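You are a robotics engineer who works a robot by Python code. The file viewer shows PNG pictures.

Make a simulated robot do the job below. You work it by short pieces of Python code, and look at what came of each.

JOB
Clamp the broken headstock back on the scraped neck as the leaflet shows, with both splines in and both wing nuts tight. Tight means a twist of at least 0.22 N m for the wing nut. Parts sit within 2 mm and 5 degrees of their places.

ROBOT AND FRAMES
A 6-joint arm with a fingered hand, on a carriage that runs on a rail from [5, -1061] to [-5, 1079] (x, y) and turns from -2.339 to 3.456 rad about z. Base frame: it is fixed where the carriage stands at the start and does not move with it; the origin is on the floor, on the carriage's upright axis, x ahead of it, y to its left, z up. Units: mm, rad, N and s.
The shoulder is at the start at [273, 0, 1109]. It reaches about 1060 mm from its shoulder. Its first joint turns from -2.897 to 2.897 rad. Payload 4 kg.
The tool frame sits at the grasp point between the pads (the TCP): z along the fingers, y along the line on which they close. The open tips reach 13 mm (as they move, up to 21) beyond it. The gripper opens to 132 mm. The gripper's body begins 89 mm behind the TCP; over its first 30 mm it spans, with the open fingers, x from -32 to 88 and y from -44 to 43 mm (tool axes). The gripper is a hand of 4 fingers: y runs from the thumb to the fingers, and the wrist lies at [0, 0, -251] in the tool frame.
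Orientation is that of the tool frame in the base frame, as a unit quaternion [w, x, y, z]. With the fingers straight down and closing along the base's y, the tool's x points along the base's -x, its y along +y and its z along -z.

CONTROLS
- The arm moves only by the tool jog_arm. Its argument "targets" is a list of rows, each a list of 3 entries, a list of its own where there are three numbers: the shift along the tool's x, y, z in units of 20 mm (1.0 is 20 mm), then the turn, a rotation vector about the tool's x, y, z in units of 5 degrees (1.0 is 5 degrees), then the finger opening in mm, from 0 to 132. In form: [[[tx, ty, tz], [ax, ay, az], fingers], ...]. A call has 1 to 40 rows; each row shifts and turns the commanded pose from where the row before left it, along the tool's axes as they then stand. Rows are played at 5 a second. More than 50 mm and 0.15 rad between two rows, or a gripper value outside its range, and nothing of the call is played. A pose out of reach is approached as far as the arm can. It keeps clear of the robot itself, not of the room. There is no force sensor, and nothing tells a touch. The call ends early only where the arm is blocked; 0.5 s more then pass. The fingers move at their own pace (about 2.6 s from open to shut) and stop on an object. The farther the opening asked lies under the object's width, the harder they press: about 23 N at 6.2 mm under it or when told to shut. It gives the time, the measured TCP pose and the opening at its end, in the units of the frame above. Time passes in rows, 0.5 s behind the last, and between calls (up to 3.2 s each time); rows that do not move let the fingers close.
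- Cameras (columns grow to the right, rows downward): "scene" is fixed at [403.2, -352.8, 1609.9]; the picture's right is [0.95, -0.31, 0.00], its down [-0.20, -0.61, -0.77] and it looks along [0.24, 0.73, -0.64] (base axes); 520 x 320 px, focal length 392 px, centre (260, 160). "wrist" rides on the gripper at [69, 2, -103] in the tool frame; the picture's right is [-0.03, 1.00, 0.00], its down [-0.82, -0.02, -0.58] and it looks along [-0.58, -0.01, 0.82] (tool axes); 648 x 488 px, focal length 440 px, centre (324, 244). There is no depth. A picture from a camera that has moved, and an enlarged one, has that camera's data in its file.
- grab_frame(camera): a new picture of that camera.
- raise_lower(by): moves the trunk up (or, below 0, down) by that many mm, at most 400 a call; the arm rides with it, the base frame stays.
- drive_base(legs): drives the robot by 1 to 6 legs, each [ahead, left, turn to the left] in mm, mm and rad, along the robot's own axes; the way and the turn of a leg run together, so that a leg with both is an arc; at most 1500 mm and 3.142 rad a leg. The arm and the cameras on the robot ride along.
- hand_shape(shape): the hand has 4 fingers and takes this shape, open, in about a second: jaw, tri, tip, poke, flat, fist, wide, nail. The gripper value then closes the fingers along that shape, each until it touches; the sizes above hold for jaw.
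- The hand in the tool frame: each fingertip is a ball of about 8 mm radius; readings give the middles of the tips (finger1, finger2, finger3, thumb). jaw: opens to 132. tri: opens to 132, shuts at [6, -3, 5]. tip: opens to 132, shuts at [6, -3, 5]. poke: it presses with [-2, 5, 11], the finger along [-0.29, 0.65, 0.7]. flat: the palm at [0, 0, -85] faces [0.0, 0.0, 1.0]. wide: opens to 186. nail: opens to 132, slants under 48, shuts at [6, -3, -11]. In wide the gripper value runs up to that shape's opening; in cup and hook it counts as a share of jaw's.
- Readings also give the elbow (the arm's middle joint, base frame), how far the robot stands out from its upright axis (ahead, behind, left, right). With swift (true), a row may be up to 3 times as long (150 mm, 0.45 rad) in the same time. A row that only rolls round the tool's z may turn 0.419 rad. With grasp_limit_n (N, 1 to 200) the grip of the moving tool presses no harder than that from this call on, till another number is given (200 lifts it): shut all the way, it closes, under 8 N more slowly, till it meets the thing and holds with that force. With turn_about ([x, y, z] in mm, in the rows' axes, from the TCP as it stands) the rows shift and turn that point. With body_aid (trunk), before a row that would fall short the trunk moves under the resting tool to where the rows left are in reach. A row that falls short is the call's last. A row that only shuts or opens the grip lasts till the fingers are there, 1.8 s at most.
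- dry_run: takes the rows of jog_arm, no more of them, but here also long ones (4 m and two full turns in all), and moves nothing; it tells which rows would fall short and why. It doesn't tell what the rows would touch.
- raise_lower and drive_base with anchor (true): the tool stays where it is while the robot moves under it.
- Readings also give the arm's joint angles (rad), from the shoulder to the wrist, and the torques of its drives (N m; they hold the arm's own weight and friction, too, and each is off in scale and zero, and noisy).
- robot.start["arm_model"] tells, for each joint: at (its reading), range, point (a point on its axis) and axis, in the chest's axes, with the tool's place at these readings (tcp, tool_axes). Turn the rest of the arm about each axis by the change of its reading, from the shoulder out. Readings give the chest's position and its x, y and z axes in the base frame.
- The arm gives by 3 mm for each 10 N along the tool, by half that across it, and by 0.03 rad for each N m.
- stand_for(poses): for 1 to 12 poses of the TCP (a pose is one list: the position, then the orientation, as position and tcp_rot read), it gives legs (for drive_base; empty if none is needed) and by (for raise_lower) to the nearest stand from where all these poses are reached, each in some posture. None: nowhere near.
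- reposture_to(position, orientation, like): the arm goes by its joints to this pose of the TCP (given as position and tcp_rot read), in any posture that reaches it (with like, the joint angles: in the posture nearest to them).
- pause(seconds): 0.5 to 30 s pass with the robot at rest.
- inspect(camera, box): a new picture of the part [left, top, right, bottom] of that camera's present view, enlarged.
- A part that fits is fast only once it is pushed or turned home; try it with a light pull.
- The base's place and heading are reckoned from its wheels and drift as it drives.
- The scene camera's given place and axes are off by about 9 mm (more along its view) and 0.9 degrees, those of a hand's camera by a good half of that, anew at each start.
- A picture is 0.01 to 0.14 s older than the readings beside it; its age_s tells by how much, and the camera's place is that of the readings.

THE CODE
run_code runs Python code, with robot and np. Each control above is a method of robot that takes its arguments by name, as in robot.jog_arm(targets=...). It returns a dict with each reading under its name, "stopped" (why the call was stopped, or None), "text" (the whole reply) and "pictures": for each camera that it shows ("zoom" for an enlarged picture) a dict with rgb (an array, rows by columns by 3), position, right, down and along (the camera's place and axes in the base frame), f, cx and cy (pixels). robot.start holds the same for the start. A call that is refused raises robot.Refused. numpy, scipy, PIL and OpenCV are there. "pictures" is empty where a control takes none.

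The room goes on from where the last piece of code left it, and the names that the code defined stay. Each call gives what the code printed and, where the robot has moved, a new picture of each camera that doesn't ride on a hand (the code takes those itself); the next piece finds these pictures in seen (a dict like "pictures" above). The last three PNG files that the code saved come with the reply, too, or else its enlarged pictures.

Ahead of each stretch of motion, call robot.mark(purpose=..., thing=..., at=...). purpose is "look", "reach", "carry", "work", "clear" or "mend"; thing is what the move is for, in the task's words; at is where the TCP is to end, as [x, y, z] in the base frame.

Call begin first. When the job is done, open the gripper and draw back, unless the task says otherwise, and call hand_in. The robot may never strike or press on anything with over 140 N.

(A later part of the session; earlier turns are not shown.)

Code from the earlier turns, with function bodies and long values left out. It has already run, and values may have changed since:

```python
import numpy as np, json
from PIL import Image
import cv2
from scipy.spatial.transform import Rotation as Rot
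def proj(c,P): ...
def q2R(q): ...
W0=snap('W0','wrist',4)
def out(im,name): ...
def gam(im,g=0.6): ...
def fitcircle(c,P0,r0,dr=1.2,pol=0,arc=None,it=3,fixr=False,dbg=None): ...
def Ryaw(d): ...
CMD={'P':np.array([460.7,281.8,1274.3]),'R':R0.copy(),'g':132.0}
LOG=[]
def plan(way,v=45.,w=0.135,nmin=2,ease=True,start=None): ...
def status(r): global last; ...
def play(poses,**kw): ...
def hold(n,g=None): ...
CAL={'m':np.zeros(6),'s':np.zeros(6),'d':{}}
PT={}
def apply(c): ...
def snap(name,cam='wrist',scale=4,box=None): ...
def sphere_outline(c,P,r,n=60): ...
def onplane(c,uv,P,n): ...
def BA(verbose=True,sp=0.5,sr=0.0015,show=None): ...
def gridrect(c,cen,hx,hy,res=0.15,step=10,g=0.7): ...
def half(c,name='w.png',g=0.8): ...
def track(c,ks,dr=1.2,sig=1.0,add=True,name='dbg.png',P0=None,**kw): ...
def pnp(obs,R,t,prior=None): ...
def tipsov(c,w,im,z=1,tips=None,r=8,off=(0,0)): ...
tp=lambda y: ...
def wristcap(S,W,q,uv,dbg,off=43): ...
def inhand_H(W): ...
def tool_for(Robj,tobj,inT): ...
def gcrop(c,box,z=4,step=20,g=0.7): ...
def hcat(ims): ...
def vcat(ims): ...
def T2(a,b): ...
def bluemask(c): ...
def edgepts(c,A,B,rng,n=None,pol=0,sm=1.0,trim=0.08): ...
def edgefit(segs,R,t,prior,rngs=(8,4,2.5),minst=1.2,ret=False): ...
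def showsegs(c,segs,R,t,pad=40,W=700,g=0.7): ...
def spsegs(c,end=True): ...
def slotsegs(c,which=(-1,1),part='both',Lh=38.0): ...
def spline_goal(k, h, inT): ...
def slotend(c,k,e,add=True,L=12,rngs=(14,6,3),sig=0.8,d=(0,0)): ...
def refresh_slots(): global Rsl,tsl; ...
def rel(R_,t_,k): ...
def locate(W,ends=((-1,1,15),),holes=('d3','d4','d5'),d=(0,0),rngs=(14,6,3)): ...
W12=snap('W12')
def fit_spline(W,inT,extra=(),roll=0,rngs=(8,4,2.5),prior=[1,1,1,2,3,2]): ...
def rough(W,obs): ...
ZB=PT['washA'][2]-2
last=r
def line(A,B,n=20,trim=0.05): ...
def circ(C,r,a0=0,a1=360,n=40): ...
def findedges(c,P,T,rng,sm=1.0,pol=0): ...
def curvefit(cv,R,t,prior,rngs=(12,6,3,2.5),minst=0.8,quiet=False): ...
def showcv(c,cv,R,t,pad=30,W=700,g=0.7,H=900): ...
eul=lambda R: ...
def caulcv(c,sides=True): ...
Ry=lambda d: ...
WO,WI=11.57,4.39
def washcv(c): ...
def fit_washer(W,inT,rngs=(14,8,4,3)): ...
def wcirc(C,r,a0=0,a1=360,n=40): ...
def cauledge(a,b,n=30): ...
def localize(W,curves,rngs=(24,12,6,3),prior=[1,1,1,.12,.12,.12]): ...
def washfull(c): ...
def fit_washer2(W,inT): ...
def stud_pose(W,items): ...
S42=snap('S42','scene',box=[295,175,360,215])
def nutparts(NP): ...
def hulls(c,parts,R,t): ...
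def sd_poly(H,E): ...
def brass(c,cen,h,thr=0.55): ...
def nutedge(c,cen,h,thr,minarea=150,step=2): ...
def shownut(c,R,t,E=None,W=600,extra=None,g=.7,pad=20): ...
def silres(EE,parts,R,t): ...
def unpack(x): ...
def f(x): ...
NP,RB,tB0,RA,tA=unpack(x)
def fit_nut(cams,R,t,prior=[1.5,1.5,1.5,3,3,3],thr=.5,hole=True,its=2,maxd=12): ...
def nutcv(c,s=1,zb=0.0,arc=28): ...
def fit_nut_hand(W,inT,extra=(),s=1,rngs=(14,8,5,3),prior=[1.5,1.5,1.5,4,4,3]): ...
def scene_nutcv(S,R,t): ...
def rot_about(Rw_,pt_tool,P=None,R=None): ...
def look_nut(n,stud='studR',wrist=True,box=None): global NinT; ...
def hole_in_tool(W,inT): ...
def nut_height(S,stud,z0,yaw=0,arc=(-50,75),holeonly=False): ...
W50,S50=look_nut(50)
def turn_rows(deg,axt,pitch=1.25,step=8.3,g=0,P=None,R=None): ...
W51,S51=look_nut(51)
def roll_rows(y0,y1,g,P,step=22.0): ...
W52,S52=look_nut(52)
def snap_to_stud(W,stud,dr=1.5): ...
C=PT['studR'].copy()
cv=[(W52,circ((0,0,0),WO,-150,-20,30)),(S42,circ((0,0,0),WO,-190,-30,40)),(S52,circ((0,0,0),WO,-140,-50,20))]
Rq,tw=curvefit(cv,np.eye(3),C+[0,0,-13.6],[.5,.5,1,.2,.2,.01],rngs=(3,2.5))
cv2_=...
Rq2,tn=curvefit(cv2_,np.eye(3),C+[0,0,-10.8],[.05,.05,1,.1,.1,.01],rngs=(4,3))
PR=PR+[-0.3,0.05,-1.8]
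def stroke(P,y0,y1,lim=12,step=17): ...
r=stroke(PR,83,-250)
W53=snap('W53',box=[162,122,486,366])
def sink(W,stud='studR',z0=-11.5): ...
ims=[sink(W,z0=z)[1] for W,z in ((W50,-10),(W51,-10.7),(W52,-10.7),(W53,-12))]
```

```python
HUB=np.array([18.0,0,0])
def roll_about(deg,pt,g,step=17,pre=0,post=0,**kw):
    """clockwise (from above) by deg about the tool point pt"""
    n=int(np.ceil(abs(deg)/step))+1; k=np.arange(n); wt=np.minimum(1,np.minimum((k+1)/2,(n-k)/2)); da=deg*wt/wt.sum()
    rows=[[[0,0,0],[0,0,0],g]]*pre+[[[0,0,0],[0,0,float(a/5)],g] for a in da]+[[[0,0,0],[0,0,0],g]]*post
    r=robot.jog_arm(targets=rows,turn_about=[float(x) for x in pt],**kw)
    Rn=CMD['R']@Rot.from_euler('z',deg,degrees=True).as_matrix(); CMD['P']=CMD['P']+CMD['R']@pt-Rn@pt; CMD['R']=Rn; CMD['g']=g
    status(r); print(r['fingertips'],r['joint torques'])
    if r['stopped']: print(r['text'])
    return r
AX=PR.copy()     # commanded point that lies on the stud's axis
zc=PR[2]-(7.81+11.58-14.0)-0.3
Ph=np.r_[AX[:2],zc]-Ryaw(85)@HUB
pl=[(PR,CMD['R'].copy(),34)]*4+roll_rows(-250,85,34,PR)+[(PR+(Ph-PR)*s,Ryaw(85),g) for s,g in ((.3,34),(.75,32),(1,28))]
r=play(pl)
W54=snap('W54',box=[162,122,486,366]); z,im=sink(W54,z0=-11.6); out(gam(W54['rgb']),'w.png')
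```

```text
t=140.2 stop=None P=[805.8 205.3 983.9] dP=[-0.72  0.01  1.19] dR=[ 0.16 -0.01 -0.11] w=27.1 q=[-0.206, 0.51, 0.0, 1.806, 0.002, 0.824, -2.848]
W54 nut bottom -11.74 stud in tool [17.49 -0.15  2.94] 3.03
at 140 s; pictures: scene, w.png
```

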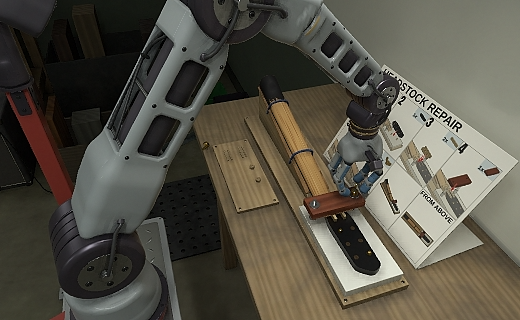

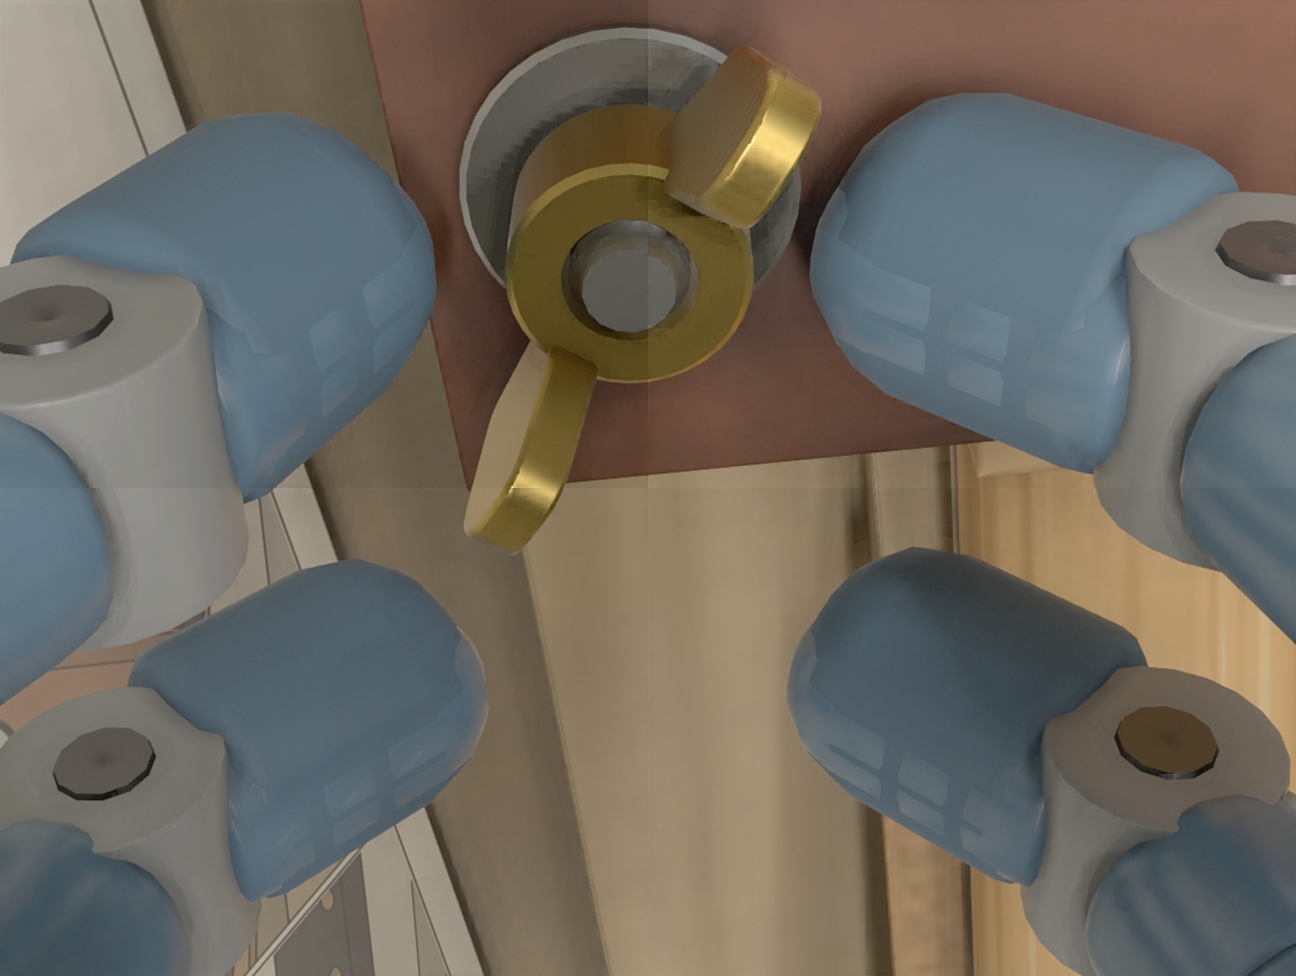

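```python
r=play([(CMD['P']+CMD['R']@np.array([-0.3,0,0.5]),CMD['R'],0)]*2,grasp_limit_n=14); print(r['fingertips'],r['joint torques'])
try: r=roll_about(335,HUB,0)
except robot.Refused as e:
    print('refused',e); r=roll_about(170,HUB,0,step=8.2); r=roll_about(165,HUB,0,step=8.2)
W55=snap('W55',box=[162,122,486,366]); z,im=sink(W55,z0=-12.8); out(gam(W55['rgb']),'w.png')
```

```text
t=141.7 stop=None P=[805.7 205.1 983.9] dP=[-0.85 -0.48  1.69] dR=[ 0.16 -0.01 -0.11] w=6.7 q=[-0.204, 0.51, 0.0, 1.808, 0.002, 0.824, -2.848]
[[17.5, 14.9, 4.2], [-18.0, 5.7, 6.2], [-18.2, -6.8, 6.5], [19.3, -14.4, 4.9]] [-0.51, -22.32, -0.63, -7.33, -0.04, 0.05, -0.01]
refused row 2 steps farther than a row can; nothing moved
t=146.5 stop=None P=[806.2 170.5 982.2] dP=[-0.35  0.78 -0.01] dR=[-0.15 -0.33 -0.22] w=6.7 q=[-0.143, 0.496, 0.0, 1.833, -0.005, 0.806, 0.063]
[[18.2, 12.7, 4.7], [-18.1, 4.0, 4.7], [-17.9, -5.8, 5.1], [18.7, -13.2, 5.0]] [-0.58, -22.33, -0.52, -7.83, -0.1, -0.11, 0.08]
t=152.0 stop=None P=[797.4 205.3 983.1] dP=[-1.42  0.73  0.89] dR=[-0.07 -0.09  0.04] w=6.6 q=[-0.208, 0.496, 0.0, 1.834, -0.003, 0.812, 3.0]
[[18.1, 12.4, 4.2], [-18.1, 4.0, 4.7], [-17.9, -5.8, 5.1], [18.3, -12.8, 4.6]] [0.68, -23.33, -0.9, -7.42, -0.44, 0.35, 0.08]
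W55 nut bottom -12.73 stud in tool [18.15 -0.39  0.58] 2.97
at 152 s; pictures: scene, w.png
```

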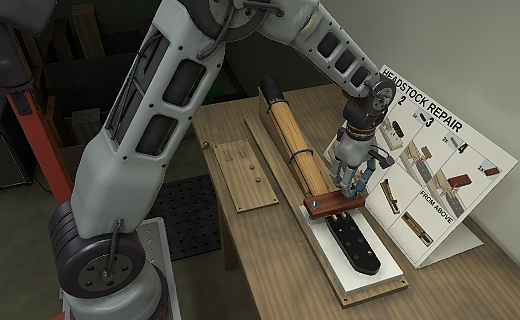

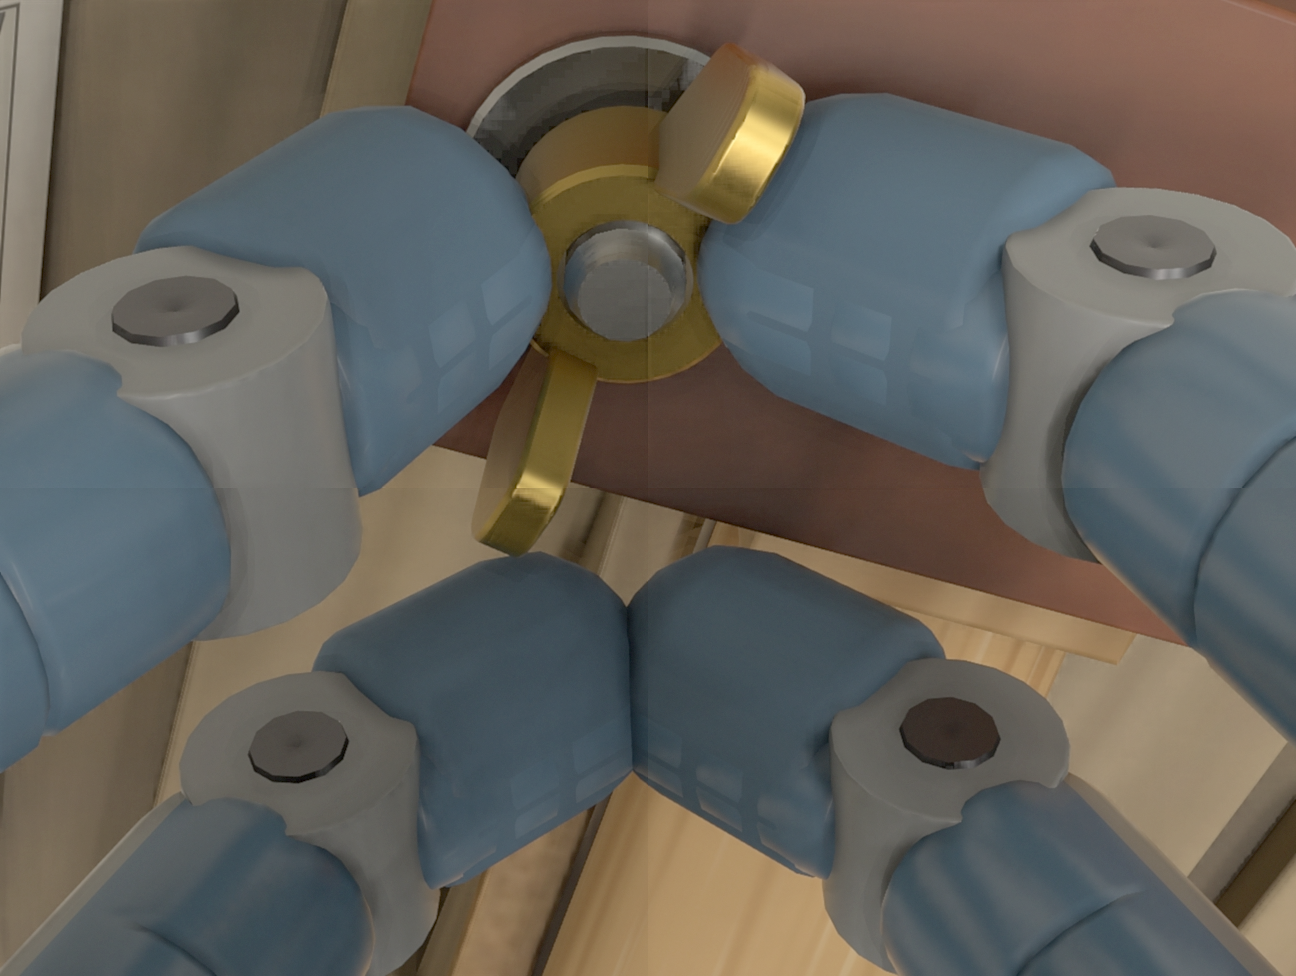

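```python
AM=robot.start['arm_model']; JI=[0,1,3,4,5,6]
def fk(q,chest):
    R=np.eye(3);p=np.zeros(3);J=[]
    for j in JI:
        a=np.array(AM['axis'][j]);a=a/np.linalg.norm(a);o=np.array(AM['point'][j]); J.append((R@o+p+chest,R@a))
        Rj_=Rot.from_rotvec(a*(q[JI.index(j)]-AM['at'][j])).as_matrix(); p=p+R@(o-Rj_@o); R=R@Rj_
    return R@np.array(AM['tcp'])+p+chest,R@np.array(AM['tool_axes']).T,J
def ik(P,R,q,chest):
    q=np.array(q,float)
    for i in range(30):
        p,r_,J=fk(q,chest); e=np.r_[(P-p)/300,Rot.from_matrix(R@r_.T).as_rotvec()]
        if np.abs(e).max()<1e-4: break
        M=np.array([np.r_[np.cross(a,p-o)/300,a] for o,a in J]).T; q=q+np.linalg.solve(M.T@M+1e-4*np.eye(6),M.T@e)
    return q
def qnow(): return np.array(last['joint angles'])[JI]
def simq(pl,q=None,chest=None,every=3):
    q=qnow() if q is None else q; chest=np.array(last['chest position']) if chest is None else chest; Q=[q]
    for p,R,g in pl: Q.append(ik(p,R,Q[-1],chest))
    Q=np.array(Q); print('rows',len(pl),'min',Q.min(0),'max',Q.max(0),'step',np.abs(np.diff(Q,axis=0)).max(0),'end',Q[-1]); return Q[-1]
print(fk(qnow(),np.array(last['chest position']))[0],last['position'])
# has the lying nut moved?
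SN2=snap('SN2','scene',box=[195,125,260,165])
EA=[(SN2,nutedge(SN2,proj(SN2,tA+RA[:,2]*8),50,.42)),(W0,nutedge(W0,(2405,328),80,.42))]
RA,tA,ims=fit_nut([SN2,W0,W12],RA,tA,prior=[1,1,1,2,2,2],thr=[.42,.42,.55],hole=False); print(RA,tA)
out(hcat(ims),'a.png')
sp=RA[:,0].copy(); sp[2]=0; sp/=np.linalg.norm(sp); hdir=np.array([sp[1],-sp[0],0]); print(sp,hdir)
def Rpick(al):
    a=np.radians(al); z=hdir*np.cos(a)+np.array([0,0,-np.sin(a)]); return np.stack([np.cross(sp,z),sp,z],1)
PINCH=np.array([18.0,0,5.0]); Cp=tA+RA[:,2]*8.5; print(Cp)
Rp=Rpick(8); Pp=np.r_[Cp[:2],ZB+8.6]-Rp@PINCH; print(Pp)
P=CMD['P'].copy()
st=(P+[0,0,45],CMD['R'],30)
wayA=[([740,250,1045],Ryaw(-190),40),([640,380,1050],Ryaw(-100),47),([560,520,1040],Ryaw(-20)@Ry(25),47),(Pp+[-50,12,95],Rp,47)]
print(Ryaw(-20)@Ry(25)@[0,0,1],Rp[:,2])
pl=plan(wayA,start=st); q1_=simq(pl)
ch2=np.array(last['chest position'])-[0,0,90]
q2_=simq(plan([(Pp,Rp,47)],start=(Pp+[-50,12,5],Rp,47)),q1_,ch2)
```

```text
[798.82 205.51 982.32] [797.4, 205.3, 983.1]
nut fit [193, 114, 74] med 0.9 shift [-0.54  0.38 -0.34] [0.94 1.9  1.51]
[[ 0.38  0.44 -0.82]
 [ 0.92 -0.18  0.34]
 [ 0.   -0.88 -0.47]] [537.23 574.2  893.15]
[0.38 0.92 0.  ] [ 0.92 -0.38  0.  ]
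[530.3  577.07 889.15]
[528.04 578.   908.83]
[-0.4   0.14 -0.91] [ 0.92 -0.38 -0.14]
rows 46 min [-1.61  0.26  1.68 -1.13  0.81 -0.64] max [-0.21  0.91  2.    0.43  1.67  3.  ] step [0.08 0.07 0.03 0.17 0.1  0.19] end [-1.61  0.91  1.68 -1.13  1.67  1.07]
rows 3 min [-1.61  0.9   1.68 -1.2   1.62  1.07] max [-1.53  0.91  1.72 -1.13  1.67  1.09] step [0.04 0.   0.02 0.04 0.03 0.01] end [-1.53  0.9   1.72 -1.2   1.62  1.09]
at 152 s; pictures: a.png
```

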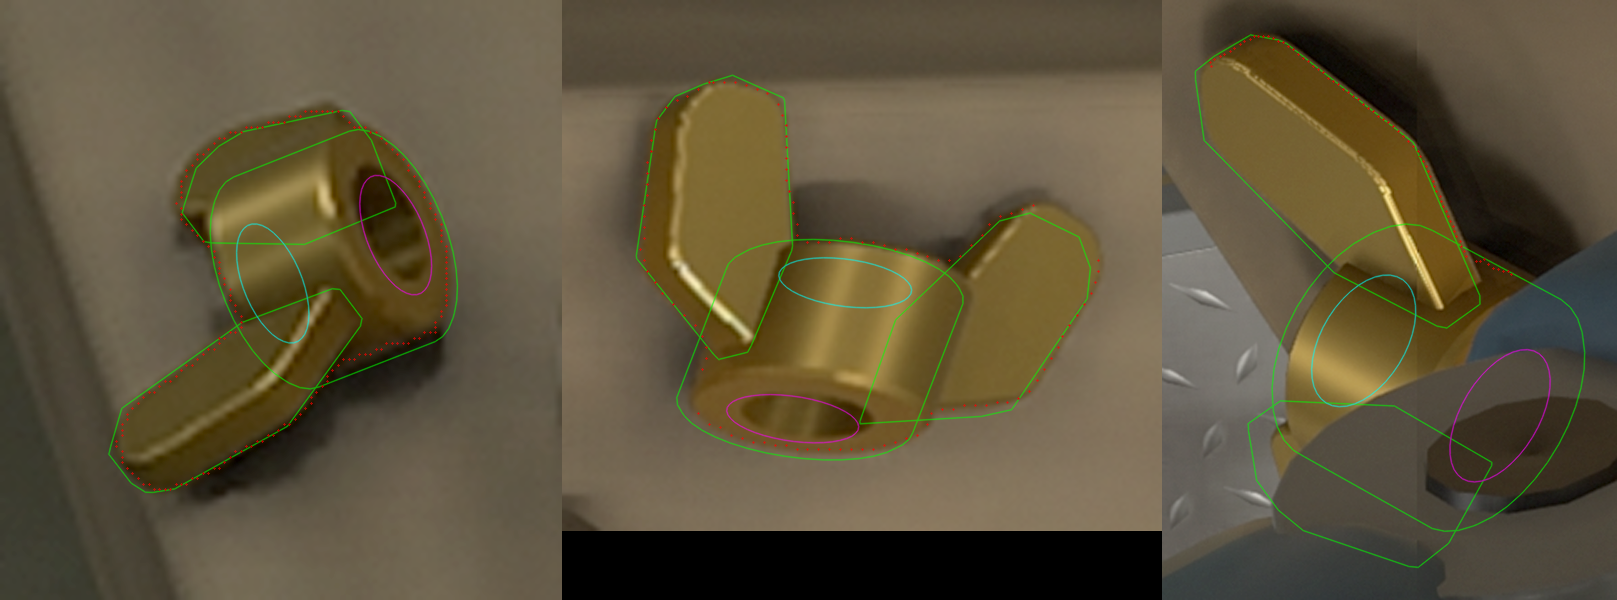

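```python
print(NP)
Sx=snap('Sx','scene',2,[0,0,520,320]) 
out(Sx['rgb'],'a.png') if False else None
Image.fromarray(Sx['rgb']).save('a.png')
```

```text
{'R': 7.85, 'H': np.float64(10.262921289687421), 'T': 1.8, 'W': array([[ 6.51,  2.32],
       [15.87,  6.37],
       [18.41, 15.75],
       [17.71, 17.82],
       [15.88, 19.44],
       [11.3 , 19.51],
       [ 6.13, 10.06]]), 'r': 4.38}
at 152 s; pictures: 927_zoom.png, 928_zoom.png, 929_zoom.png
```

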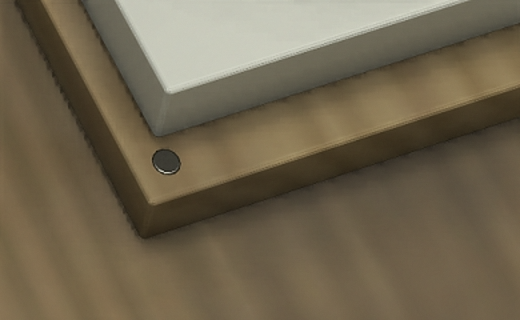

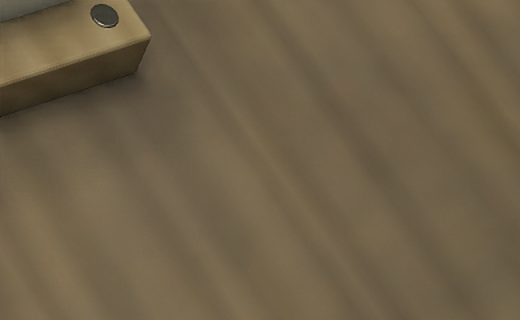

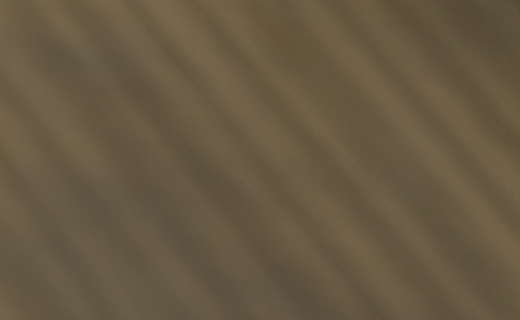

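```python
print(Sx['rgb'].shape)
out(cv2.resize(Sx['rgb'],None,fx=1/3,fy=1/3,interpolation=cv2.INTER_AREA),'a.png')
RA=np.array([[0.34,0.94,0.01],[0.46,-0.16,-0.87],[-0.82,0.30,-0.48]]).T
u_,s_,vt_=np.linalg.svd(RA); RA=u_@vt_; print(np.linalg.det(RA))
tA=np.array([536.97,574.87,893.31])
ims=[shownut(Sx,RA,tA,W=500,pad=60),shownut(W0,RA,tA,W=500,pad=60)]
out(hcat(ims),'b.png')
Wx=snap('Wx',scale=2)
out(Wx['rgb'],'c.png')
```

```text
(2560, 4160, 3)
1.000000000000001
at 152 s; pictures: a.png, b.png, c.png
```

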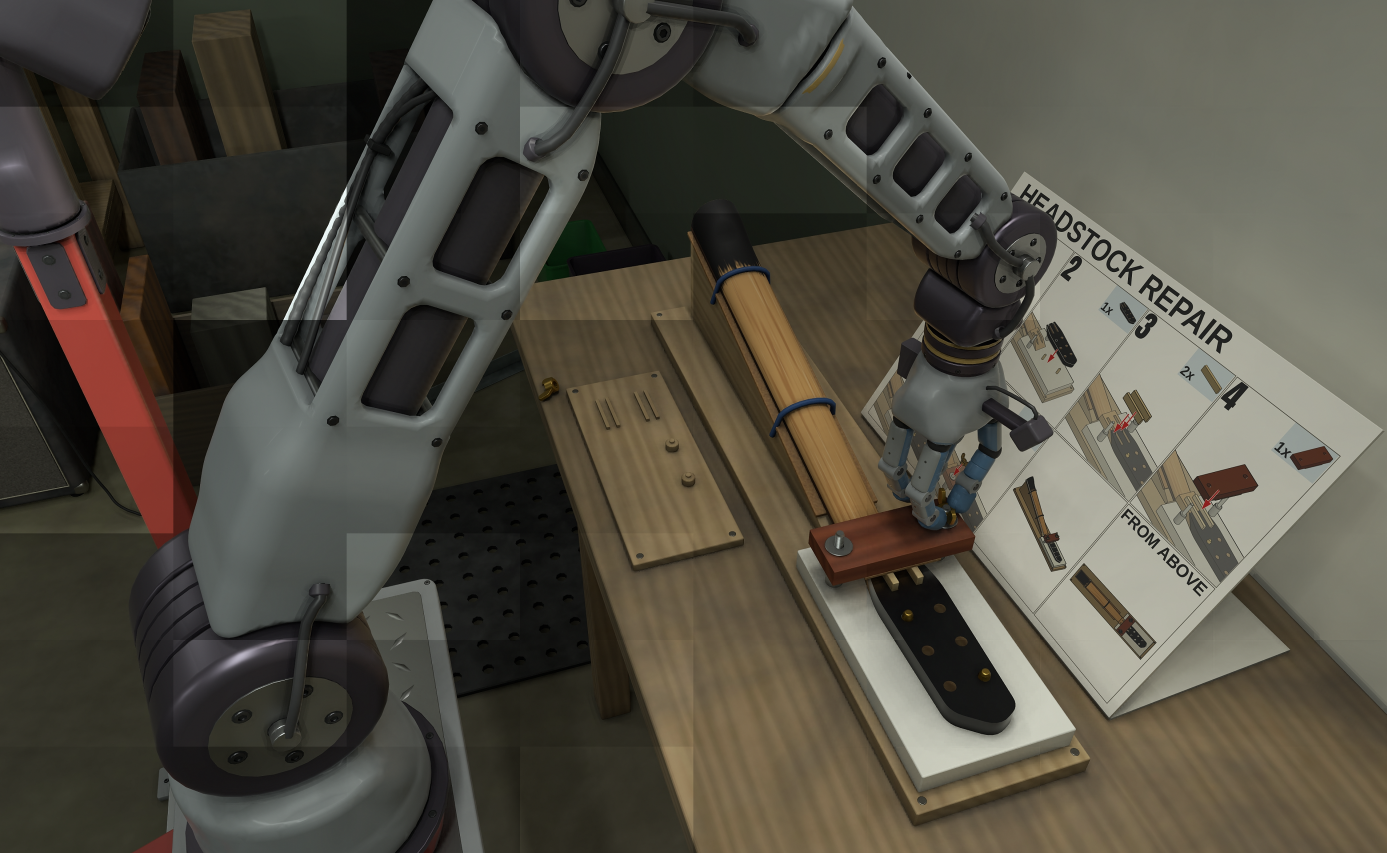

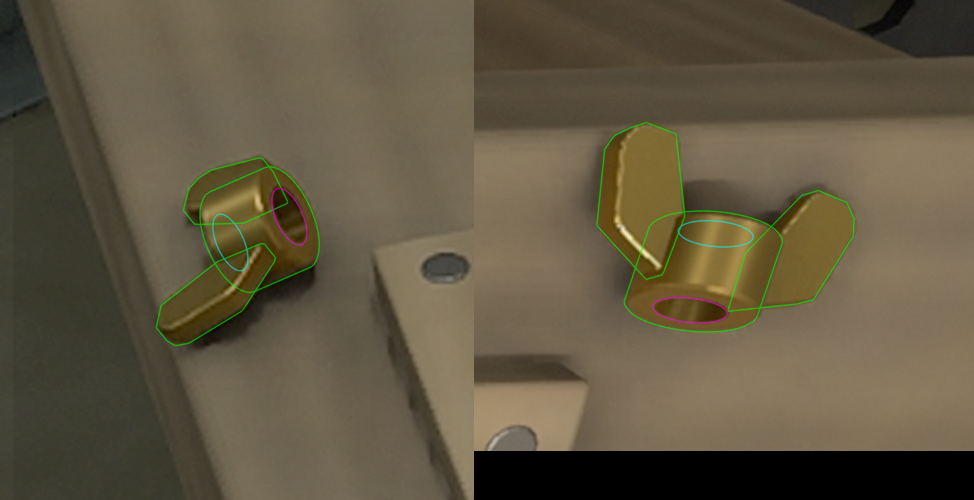

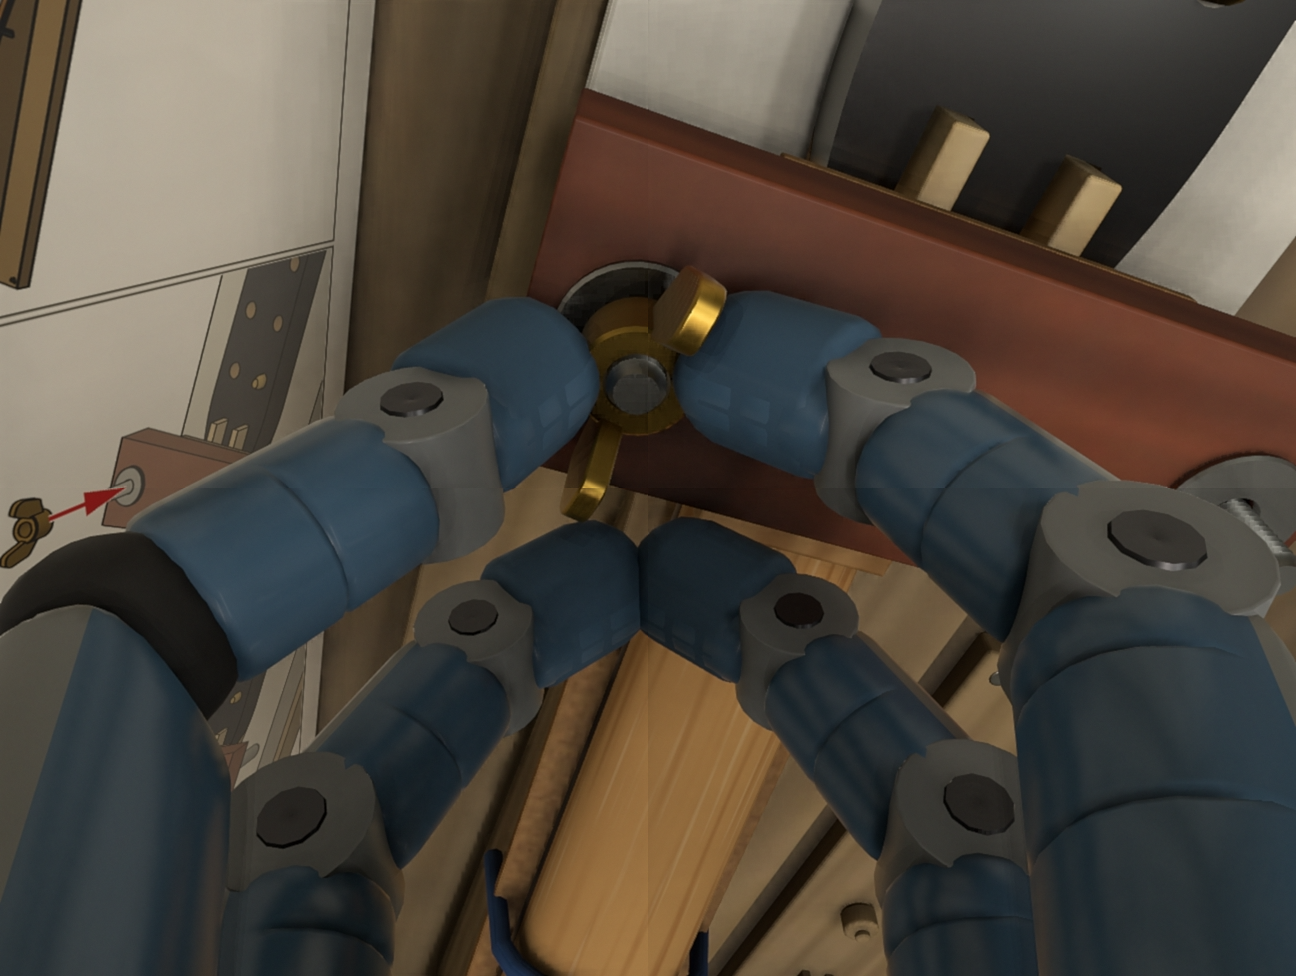

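```python
sp=RA[:,0].copy(); sp[2]=0; sp/=np.linalg.norm(sp); hdir=np.array([sp[1],-sp[0],0])
Cp=tA+RA[:,2]*8.5; print(sp,hdir,Cp)
def jplan(way,q0,qend_guess,chest,n,g):
    """positions by the via points, orientation by a straight line in the wrist joints"""
    pass
chest=np.array(last['chest position']); print(chest, AM['range'] if 'range' in AM else AM.keys())
A1P=Cp-15*hdir+[0,0,60]; A1R=Rpick(40)
up=CMD['P']+[0,0,45]
q0=ik(up,CMD['R'],qnow(),chest); print(q0)
qe=ik(A1P+[0,0,85],A1R,np.array([-1.4,.6,1.7,-.8,1.4,.5]),chest); print(qe, fk(qe,chest)[0])
for s in np.linspace(0,1,9):
    p_,R_,_=fk(q0+(qe-q0)*s,chest); print(round(s,2),p_,R_[:,2],R_[:,0])
ch2=chest-[0,0,85]
Rp=Rpick(7); Pp=Cp-Rp@PINCH
qp=ik(Pp,Rp,qe,ch2); print('pick',qp)
th=36; Rpl=np.stack([[np.cos(np.radians(th)),0,np.sin(np.radians(th))],[0,-1,0],[np.sin(np.radians(th)),0,-np.cos(np.radians(th))]],1)
Ppl=PT['studL']+[0,0,4.5]-Rpl@PINCH
qpl=ik(Ppl,Rpl,np.array([-.3,0,2.3,0,.5,1.8]),ch2); print('place',qpl,fk(qpl,ch2)[0]-Ppl)
```

```text
[0.34 0.94 0.  ] [ 0.94 -0.34  0.  ] [529.99 577.43 889.19]
[ 273.1   95.2 1109.6] [[-2.86234, 2.86234], [-1.46608, 2.05949], [0.0, 0.0], [0.03491, 2.56563], [-2.86234, 2.86234], [-2.00713, 2.00713], [-3.00197, 3.00197]]
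[-0.21  0.44  1.79 -0.    0.91  3.  ]
[-1.46  0.59  1.79 -0.92  1.22  0.78] [ 515.89  582.53 1034.19]
0.0 [ 798.82  204.57 1027.21] [ 0. -0. -1.] [ 0.34 -0.94  0.  ]
0.12 [ 773.7   259.76 1018.49] [-0.02 -0.11 -0.99] [ 0.75 -0.65  0.06]
0.25 [ 746.23  310.44 1012.67] [ 0.01 -0.21 -0.98] [ 0.98 -0.21  0.05]
0.38 [ 716.92  358.03 1009.73] [ 0.07 -0.31 -0.95] [ 0.96  0.28 -0.02]
0.5 [ 685.59  403.92 1009.63] [ 0.17 -0.38 -0.91] [ 0.72  0.68 -0.15]
0.62 [ 651.35  449.17 1012.23] [ 0.3  -0.42 -0.86] [ 0.33  0.89 -0.32]
0.75 [ 612.8   494.3  1017.35] [ 0.45 -0.42 -0.79] [-0.09  0.86 -0.5 ]
0.88 [ 568.22  539.09 1024.77] [ 0.59 -0.36 -0.72] [-0.43  0.61 -0.66]
1.0 [ 515.89  582.53 1034.19] [ 0.72 -0.26 -0.64] [-0.6   0.22 -0.77]
pick [-1.54  0.91  1.75 -1.24  1.6   1.12]
place [-0.33 -0.06  2.52 -1.18  0.21  3.01] [-0.01  0.   -0.01]
at 152 s; pictures: none, as the robot has not moved
```

```python
def Rlean(th): 
    t=np.radians(th); return np.stack([[np.cos(t),0,np.sin(t)],[0,-1,0],[np.sin(t),0,-np.cos(t)]],1)
for dy in (0,100,250):
  for dz in (85,130,180,230):
    ch=chest+[0,dy,-dz]
    qp=ik(Pp,Rp,qe,ch)
    o=[]
    for th in (33,37):
        Rpl=Rlean(th); Ppl=PT['studL']+[0,0,4.5]-Rpl@PINCH
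        qq=ik(Ppl,Rpl,np.array([-.3,0,2.3,0,.5,1.8]),ch); o.append(qq)
    qv=ik(PT['studL']+[0,18,0],Ryaw(-90),np.array([-.3,0,2.,0,.9,0]),ch)
    print(dy,dz,'pick',qp,'place',o[0],o[1],'vert',qv, 'elbow',fk(qp,ch)[2][2][0])
print(robot.start['text'][:3000])
```

```text
0 85 pick [-1.54  0.91  1.75 -1.24  1.6   1.12] place [-0.32 -0.06  2.49 -0.83  0.24  2.65] [-0.34 -0.07  2.53 -1.31  0.21  3.15] vert [-0.25  0.2   2.03 -0.    0.91  0.25] elbow [ 285.58  454.26 1253.33]
0 130 pick [-1.54  0.82  1.77 -1.24  1.63  1.05] place [-0.32 -0.14  2.42 -0.51  0.36  2.33] [-0.34 -0.16  2.47 -0.76  0.29  2.59] vert [-0.25  0.15  1.96  0.    1.03  0.25] elbow [ 284.86  433.3  1238.34]
0 180 pick [-1.54  0.73  1.78 -1.25  1.65  0.97] place [-0.32 -0.22  2.33 -0.36  0.5   2.17] [-0.34 -0.23  2.38 -0.5   0.43  2.31] vert [-0.25  0.1   1.88  0.    1.16  0.25] elbow [ 284.    408.67 1217.72]
0 230 pick [-1.54  0.65  1.76 -1.25  1.68  0.88] place [-0.32 -0.26  2.23 -0.29  0.65  2.08] [-0.34 -0.29  2.28 -0.38  0.57  2.17] vert [-0.25  0.08  1.77  0.    1.29  0.25] elbow [ 283.13  383.72 1192.73]
100 85 pick [-1.53  0.8   2.08 -1.25  1.53  1.32] place [ 0.03 -0.09  2.52  0.11  0.14  1.44] [ 0.03 -0.1   2.57  0.59  0.03  0.95] vert [-0.02  0.17  2.07 -0.    0.9   0.02] elbow [ 287.11  527.2  1291.02]
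100 130 pick [-1.53  0.7   2.1  -1.24  1.56  1.24] place [ 0.03 -0.18  2.45  0.05  0.3   1.5 ] [ 0.03 -0.2   2.5   0.09  0.19  1.45] vert [-0.02  0.12  2.    0.    1.02  0.02] elbow [ 285.9   498.36 1278.48]
100 180 pick [-1.53  0.59  2.1  -1.24  1.59  1.14] place [ 0.03 -0.25  2.36  0.03  0.46  1.52] [ 0.03 -0.28  2.41  0.05  0.36  1.5 ] vert [-0.02  0.07  1.91  0.    1.15  0.02] elbow [ 284.45  464.16 1259.64]
100 230 pick [-1.53  0.49  2.09 -1.25  1.63  1.04] place [ 0.03 -0.3   2.26  0.03  0.61  1.52] [ 0.03 -0.33  2.31  0.04  0.52  1.51] vert [-0.02  0.04  1.81  0.    1.29  0.02] elbow [ 282.98  429.36 1235.23]
250 85 pick [-1.51  0.72  2.5  -1.3   1.43  1.65] place [ 0.52 -0.    2.42  0.94  0.34  0.21] [ 0.54 -0.    2.47  7.54  0.33 -6.4 ] vert [ 0.31  0.22  2.01  0.    0.92 -0.31] elbow [ 292.35  654.96 1316.28]
250 130 pick [-1.51  0.58  2.53 -1.28  1.46  1.54] place [ 0.52 -0.08  2.36  0.68  0.44  0.49] [ 0.54 -0.09  2.4   0.91  0.4   0.25] vert [ 0.31  0.16  1.94  0.    1.04 -0.31] elbow [ 289.56  610.19 1312.63]
250 180 pick [-1.51  0.42  2.53 -1.27  1.5   1.39] place [ 0.52 -0.15  2.27  0.52  0.57  0.67] [ 0.54 -0.16  2.32  0.68  0.52  0.51] vert [ 0.31  0.12  1.85  0.    1.17 -0.31] elbow [ 286.1   554.45 1300.33]
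250 230 pick [-1.51  0.27  2.52 -1.26  1.55  1.23] place [ 0.52 -0.2   2.17  0.43  0.7   0.78] [ 0.54 -0.22  2.22  0.55  0.64  0.67] vert [ 0.31  0.1   1.75  0.    1.3  -0.31] elbow [ 282.51  496.66 1277.56]
t: 0.0
position: [460.4, 282.3, 1274.8]
tcp_rot: [0.0, 0.0, 1.0, 0.0]
grip_width: 132.0
shape: jaw
fingertips: [[17.8, 74.1, 4.8], [-18.5, 73.6, 4.8], [-18.3, -73.6, 5.2], [17.8, -74.5, 4.8]]
joint angles: [-0.981, -0.187, 0.0, 1.885, 0.0, 1.442, -0.59]
joint torques: [-0.45, -6.83, -0.83, -8.99, 0.02, 0.07, 0.06]
elbow: [254.9, -32.8, 1533.8]
trunk travel left (down, up): [-425.0, 203.0]
robot x, y, heading: [-0.2, -0.7, -0.0]
stands out: [515.0, 300.0, 1310.0, 1291.0]
chest position: [272.8, -0.3, 1109.2]
chest axes: [[1.0, 0.0, 0.0], [0.0, 1.0, 0.0], [0.0, 0.0, 1.0]]
at 152 s; pictures: none, as the robot has not moved
```

```python
DZ=150
up=CMD['P']+[0,0,42]
q0=ik(up,CMD['R'],qnow(),chest)
qe=ik(A1P+[0,0,DZ],A1R,qe,chest)
way=[(CMD['P']+[0,0,28],None,32)]
for s in np.linspace(0,1,9)[1:]:
    p_,R_,_=fk(q0+(qe-q0)*s,chest); way.append((p_,R_,min(47,32+30*s)))
way[-1]=(A1P+[0,0,DZ],A1R,47)
pl=plan(way,v=[14]+[45]*8,w=0.145,start=(CMD['P'],CMD['R'],32))
simq(pl)
for p_,R_,g in pl[:8]: print(p_,eul(R_) if False else '',g)
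robot.mark(purpose='clear',thing='wing nut on the far stud',at=[float(x) for x in CMD['P']+[0,0,28]])
r=play(hold(1,32),grasp_limit_n=7)
robot.mark(purpose='reach',thing='second wing nut',at=[float(x) for x in A1P])
r=play(pl)
if not r['stopped']:
    r=robot.raise_lower(by=-DZ); CMD['P']=CMD['P']-[0,0,DZ]; status(r); print(r['text'])
    W56=snap('W56',scale=3); S56=snap('S56','scene',box=[180,110,245,170])
    out(cv2.resize(W56['rgb'],None,fx=2/3,fy=2/3,interpolation=cv2.INTER_AREA),'a.png')
    out(hcat([shownut(W56,RA,tA,W=500,pad=80),shownut(S56,RA,tA,W=500,pad=80)]),'b.png')
```

```text
rows 32 min [-1.46  0.45  1.75 -0.88  0.81  0.66] max [-0.21  0.5   1.83 -0.    1.31  3.  ] step [0.05 0.02 0.01 0.04 0.03 0.09] end [-1.46  0.5   1.75 -0.88  1.31  0.66]
[798.82 204.57 989.05]  32.0
[ 798.82  204.57 1001.49]  32.0
[ 798.75  204.74 1011.07]  32.14538303394941
[ 794.98  213.73 1016.34]  33.15422383436609
[ 787.39  231.51 1020.31]  34.16306463478278
[ 778.71  251.26 1022.89]  35.17190543519946
[ 771.29  267.   1024.12]  36.18464958665904
[ 764.1   281.23 1024.74]  37.20263233531536
t=153.6 stop=None P=[797.8 203.  983. ] dP=[-1.02 -1.57  0.79] dR=[-0.16 -0.03 -0.05] w=33.2 q=[-0.206, 0.494, 0.0, 1.834, -0.005, 0.813, 3.004]
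t=159.1 stop=None P=[ 614.9  496.2 1063.4] dP=[ 99.01 -86.33 -35.79] dR=[ 27.32  -1.62 -46.92] w=46.4 q=[-1.143, 0.489, 0.0, 1.749, -0.66, 1.216, 1.248]
t=161.5 stop=None P=[649.6 497.5 920.8] dP=[133.71 -85.03 -28.39] dR=[ 27.31  -0.75 -47.16] w=45.6 q=[-1.147, 0.476, 0.0, 1.744, -0.639, 1.227, 1.23]
t: 161.5
position: [649.6, 497.5, 920.8]
tcp_rot: [0.311, 0.589, 0.746, -0.024]
grip_width: 45.6
shape: jaw
fingertips: [[17.8, 31.3, 4.3], [-18.3, 31.0, 4.8], [-18.2, -30.8, 5.4], [17.6, -27.8, 3.4]]
joint angles: [-1.147, 0.476, 0.0, 1.744, -0.639, 1.227, 1.23]
joint torques: [0.95, -12.64, -0.36, -3.88, 0.3, -1.61, 0.28]
elbow: [408.6, 302.9, 1319.0]
trunk travel left (down, up): [-275.0, 353.0]
robot x, y, heading: [-1.3, 93.6, 0.001]
stands out: [702.0, 300.0, 1216.0, 1385.0]
chest position: [314.7, 94.4, 961.0]
chest axes: [[1.0, 0.0002, 0.0005], [-0.0002, 1.0, 0.0003], [-0.0005, -0.0003, 1.0]]
the hand was carried 37.0 mm aside
Traceback (most recent call last):
  File "code105", line 20, in <module>
    out(hcat([shownut(W56,RA,tA,W=500,pad=80),shownut(S56,RA,tA,W=500,pad=80)]),'b.png')
              ~~~~~~~^^^^^^^^^^^^^^^^^^^^^^^^
  File "code77", line 32, in shownut
    z=min(W/(r_-l),W/(b-tp_)); im=gam(cv2.resize(c['rgb'][tp_:b,l:r_],None,fx=z,fy=z,interpolation=cv2.INTER_CUBIC),g).copy(); ov=im.copy()
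                                      ~~~~~~~~~~^^^^^^^^^^^^^^^^^^^^^^^^^^^^^^^^^^^^^^^^^^^^^^^^^^^^^^^^^^^^^^^^^^^
cv2.error: OpenCV(4.12.0) /io/opencv/modules/imgproc/src/resize.cpp:4208: error: (-215:Assertion failed) !ssize.empty() in function 'resize'
at 161 s; pictures: scene, a.png
```

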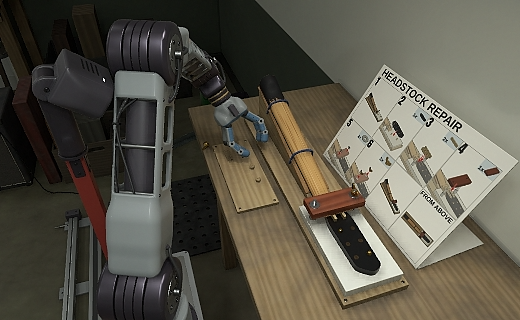

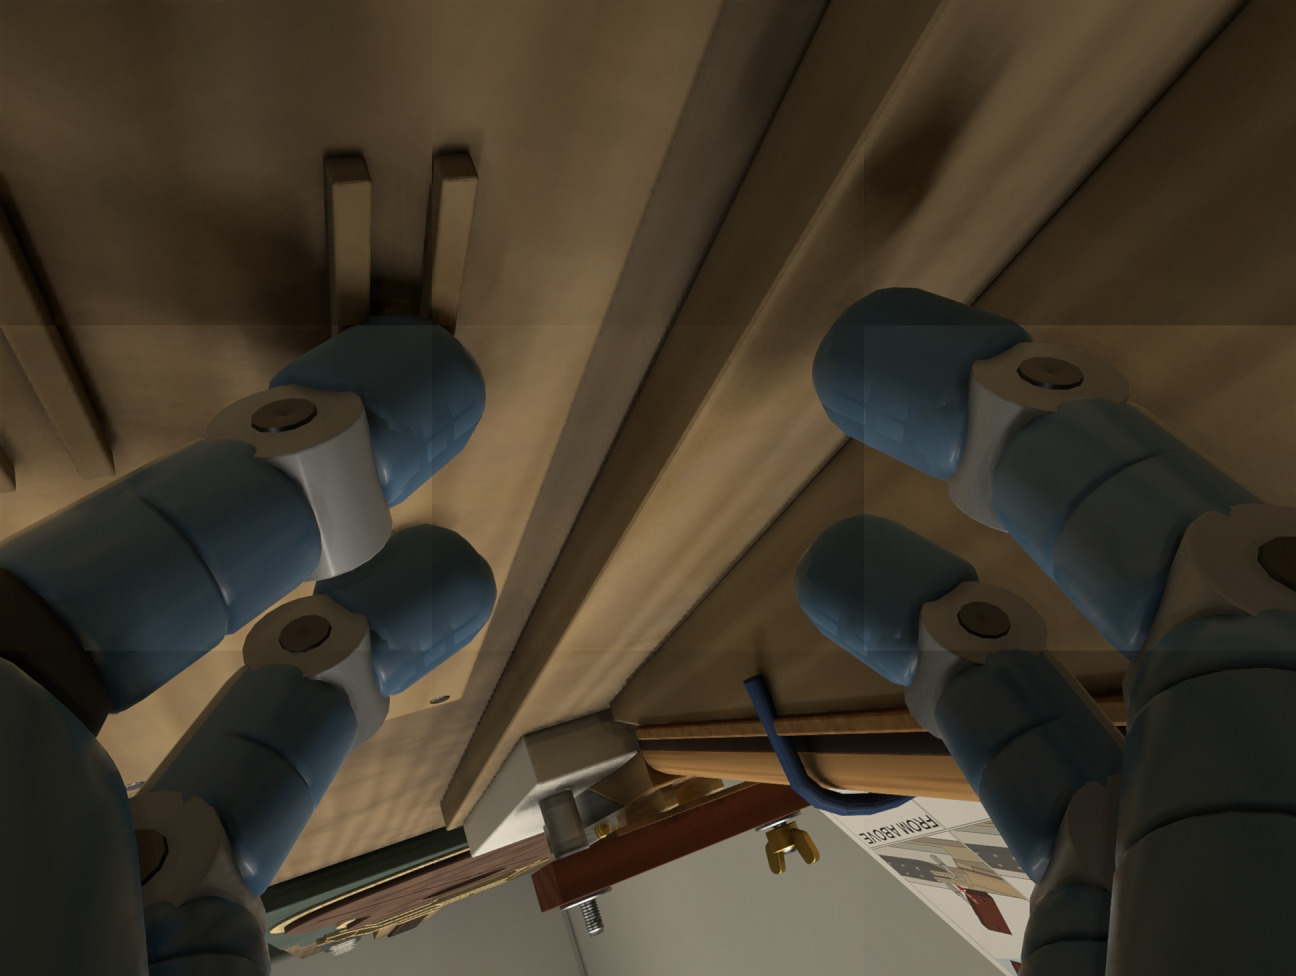

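```python
print(LOG[-2][3]['text']); print(LOG[-2][3].keys())
print(LOG[-1][3]['text'])
P=np.array(last['position']);R=q2R(last['tcp_rot'])
print(np.array(last['fingertips'])@R.T+P)
Sx2=snap('Sx2','scene',box=[190,110,320,230]); out(Sx2['rgb'],'a.png')
for i,(p_,R_,g) in enumerate(pl[20:]): print(i+20,p_)
```

```text
t: 159.1
position: [614.9, 496.2, 1063.4]
tcp_rot: [0.318, 0.588, 0.744, -0.022]
grip_width: 46.4
shape: jaw
fingertips: [[17.8, 31.3, 4.3], [-18.3, 31.0, 4.8], [-18.2, -30.8, 5.4], [19.1, -31.3, 5.4]]
joint angles: [-1.143, 0.489, 0.0, 1.749, -0.66, 1.216, 1.248]
joint torques: [-0.11, -22.35, -0.33, -7.48, -0.48, 0.46, 0.08]
elbow: [370.1, 308.0, 1466.1]
out of reach, approached as far as the arm can: row 25 (row 25: the arm would meet the robot's body; short by 10.0 mm and 0.07 rad)
joints allow a turn about the tool's z of: [1.745, -4.189]
trunk travel left (down, up): [-425.0, 203.0]
robot x, y, heading: [-1.3, 93.6, 0.001]
stands out: [664.0, 300.0, 1216.0, 1385.0]
chest position: [273.0, 95.0, 1109.7]
chest axes: [[1.0, 0.0001, 0.0], [-0.0001, 1.0, 0.0], [0.0, 0.0, 1.0]]
dict_keys(['stopped', 'text', 't', 'position', 'tcp_rot', 'grip_width', 'shape', 'fingertips', 'joint angles', 'joint torques', 'elbow', 'out of reach, approached as far as the arm can', "joints allow a turn about the tool's z of", 'trunk travel left (down, up)', 'robot x, y, heading', 'stands out', 'chest position', 'chest axes'])
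t: 161.5
position: [649.6, 497.5, 920.8]
tcp_rot: [0.311, 0.589, 0.746, -0.024]
grip_width: 45.6
shape: jaw
fingertips: [[17.8, 31.3, 4.3], [-18.3, 31.0, 4.8], [-18.2, -30.8, 5.4], [17.6, -27.8, 3.4]]
joint angles: [-1.147, 0.476, 0.0, 1.744, -0.639, 1.227, 1.23]
joint torques: [0.95, -12.64, -0.36, -3.88, 0.3, -1.61, 0.28]
elbow: [408.6, 302.9, 1319.0]
trunk travel left (down, up): [-275.0, 353.0]
robot x, y, heading: [-1.3, 93.6, 0.001]
stands out: [702.0, 300.0, 1216.0, 1385.0]
chest position: [314.7, 94.4, 961.0]
chest axes: [[1.0, 0.0002, 0.0005], [-0.0002, 1.0, 0.0003], [-0.0005, -0.0003, 1.0]]
the hand was carried 37.0 mm aside
[[677.41 520.7  918.92]
 [681.45 489.24 936.18]
 [626.51 470.21 915.23]
 [624.26 502.83 900.22]]
20 [ 652.36  452.09 1049.82]
21 [ 641.73  464.95 1053.45]
22 [ 630.67  477.84 1057.37]
23 [ 619.1   490.73 1061.53]
24 [ 606.95  503.63 1065.92]
25 [ 594.19  516.56 1070.6 ]
26 [ 580.78  529.46 1075.55]
27 [ 566.65  542.25 1080.74]
28 [ 551.69  554.94 1086.19]
29 [ 535.88  567.53 1091.94]
30 [ 522.67  577.55 1096.73]
31 [ 515.89  582.53 1099.19]
at 161 s; pictures: a.png
```

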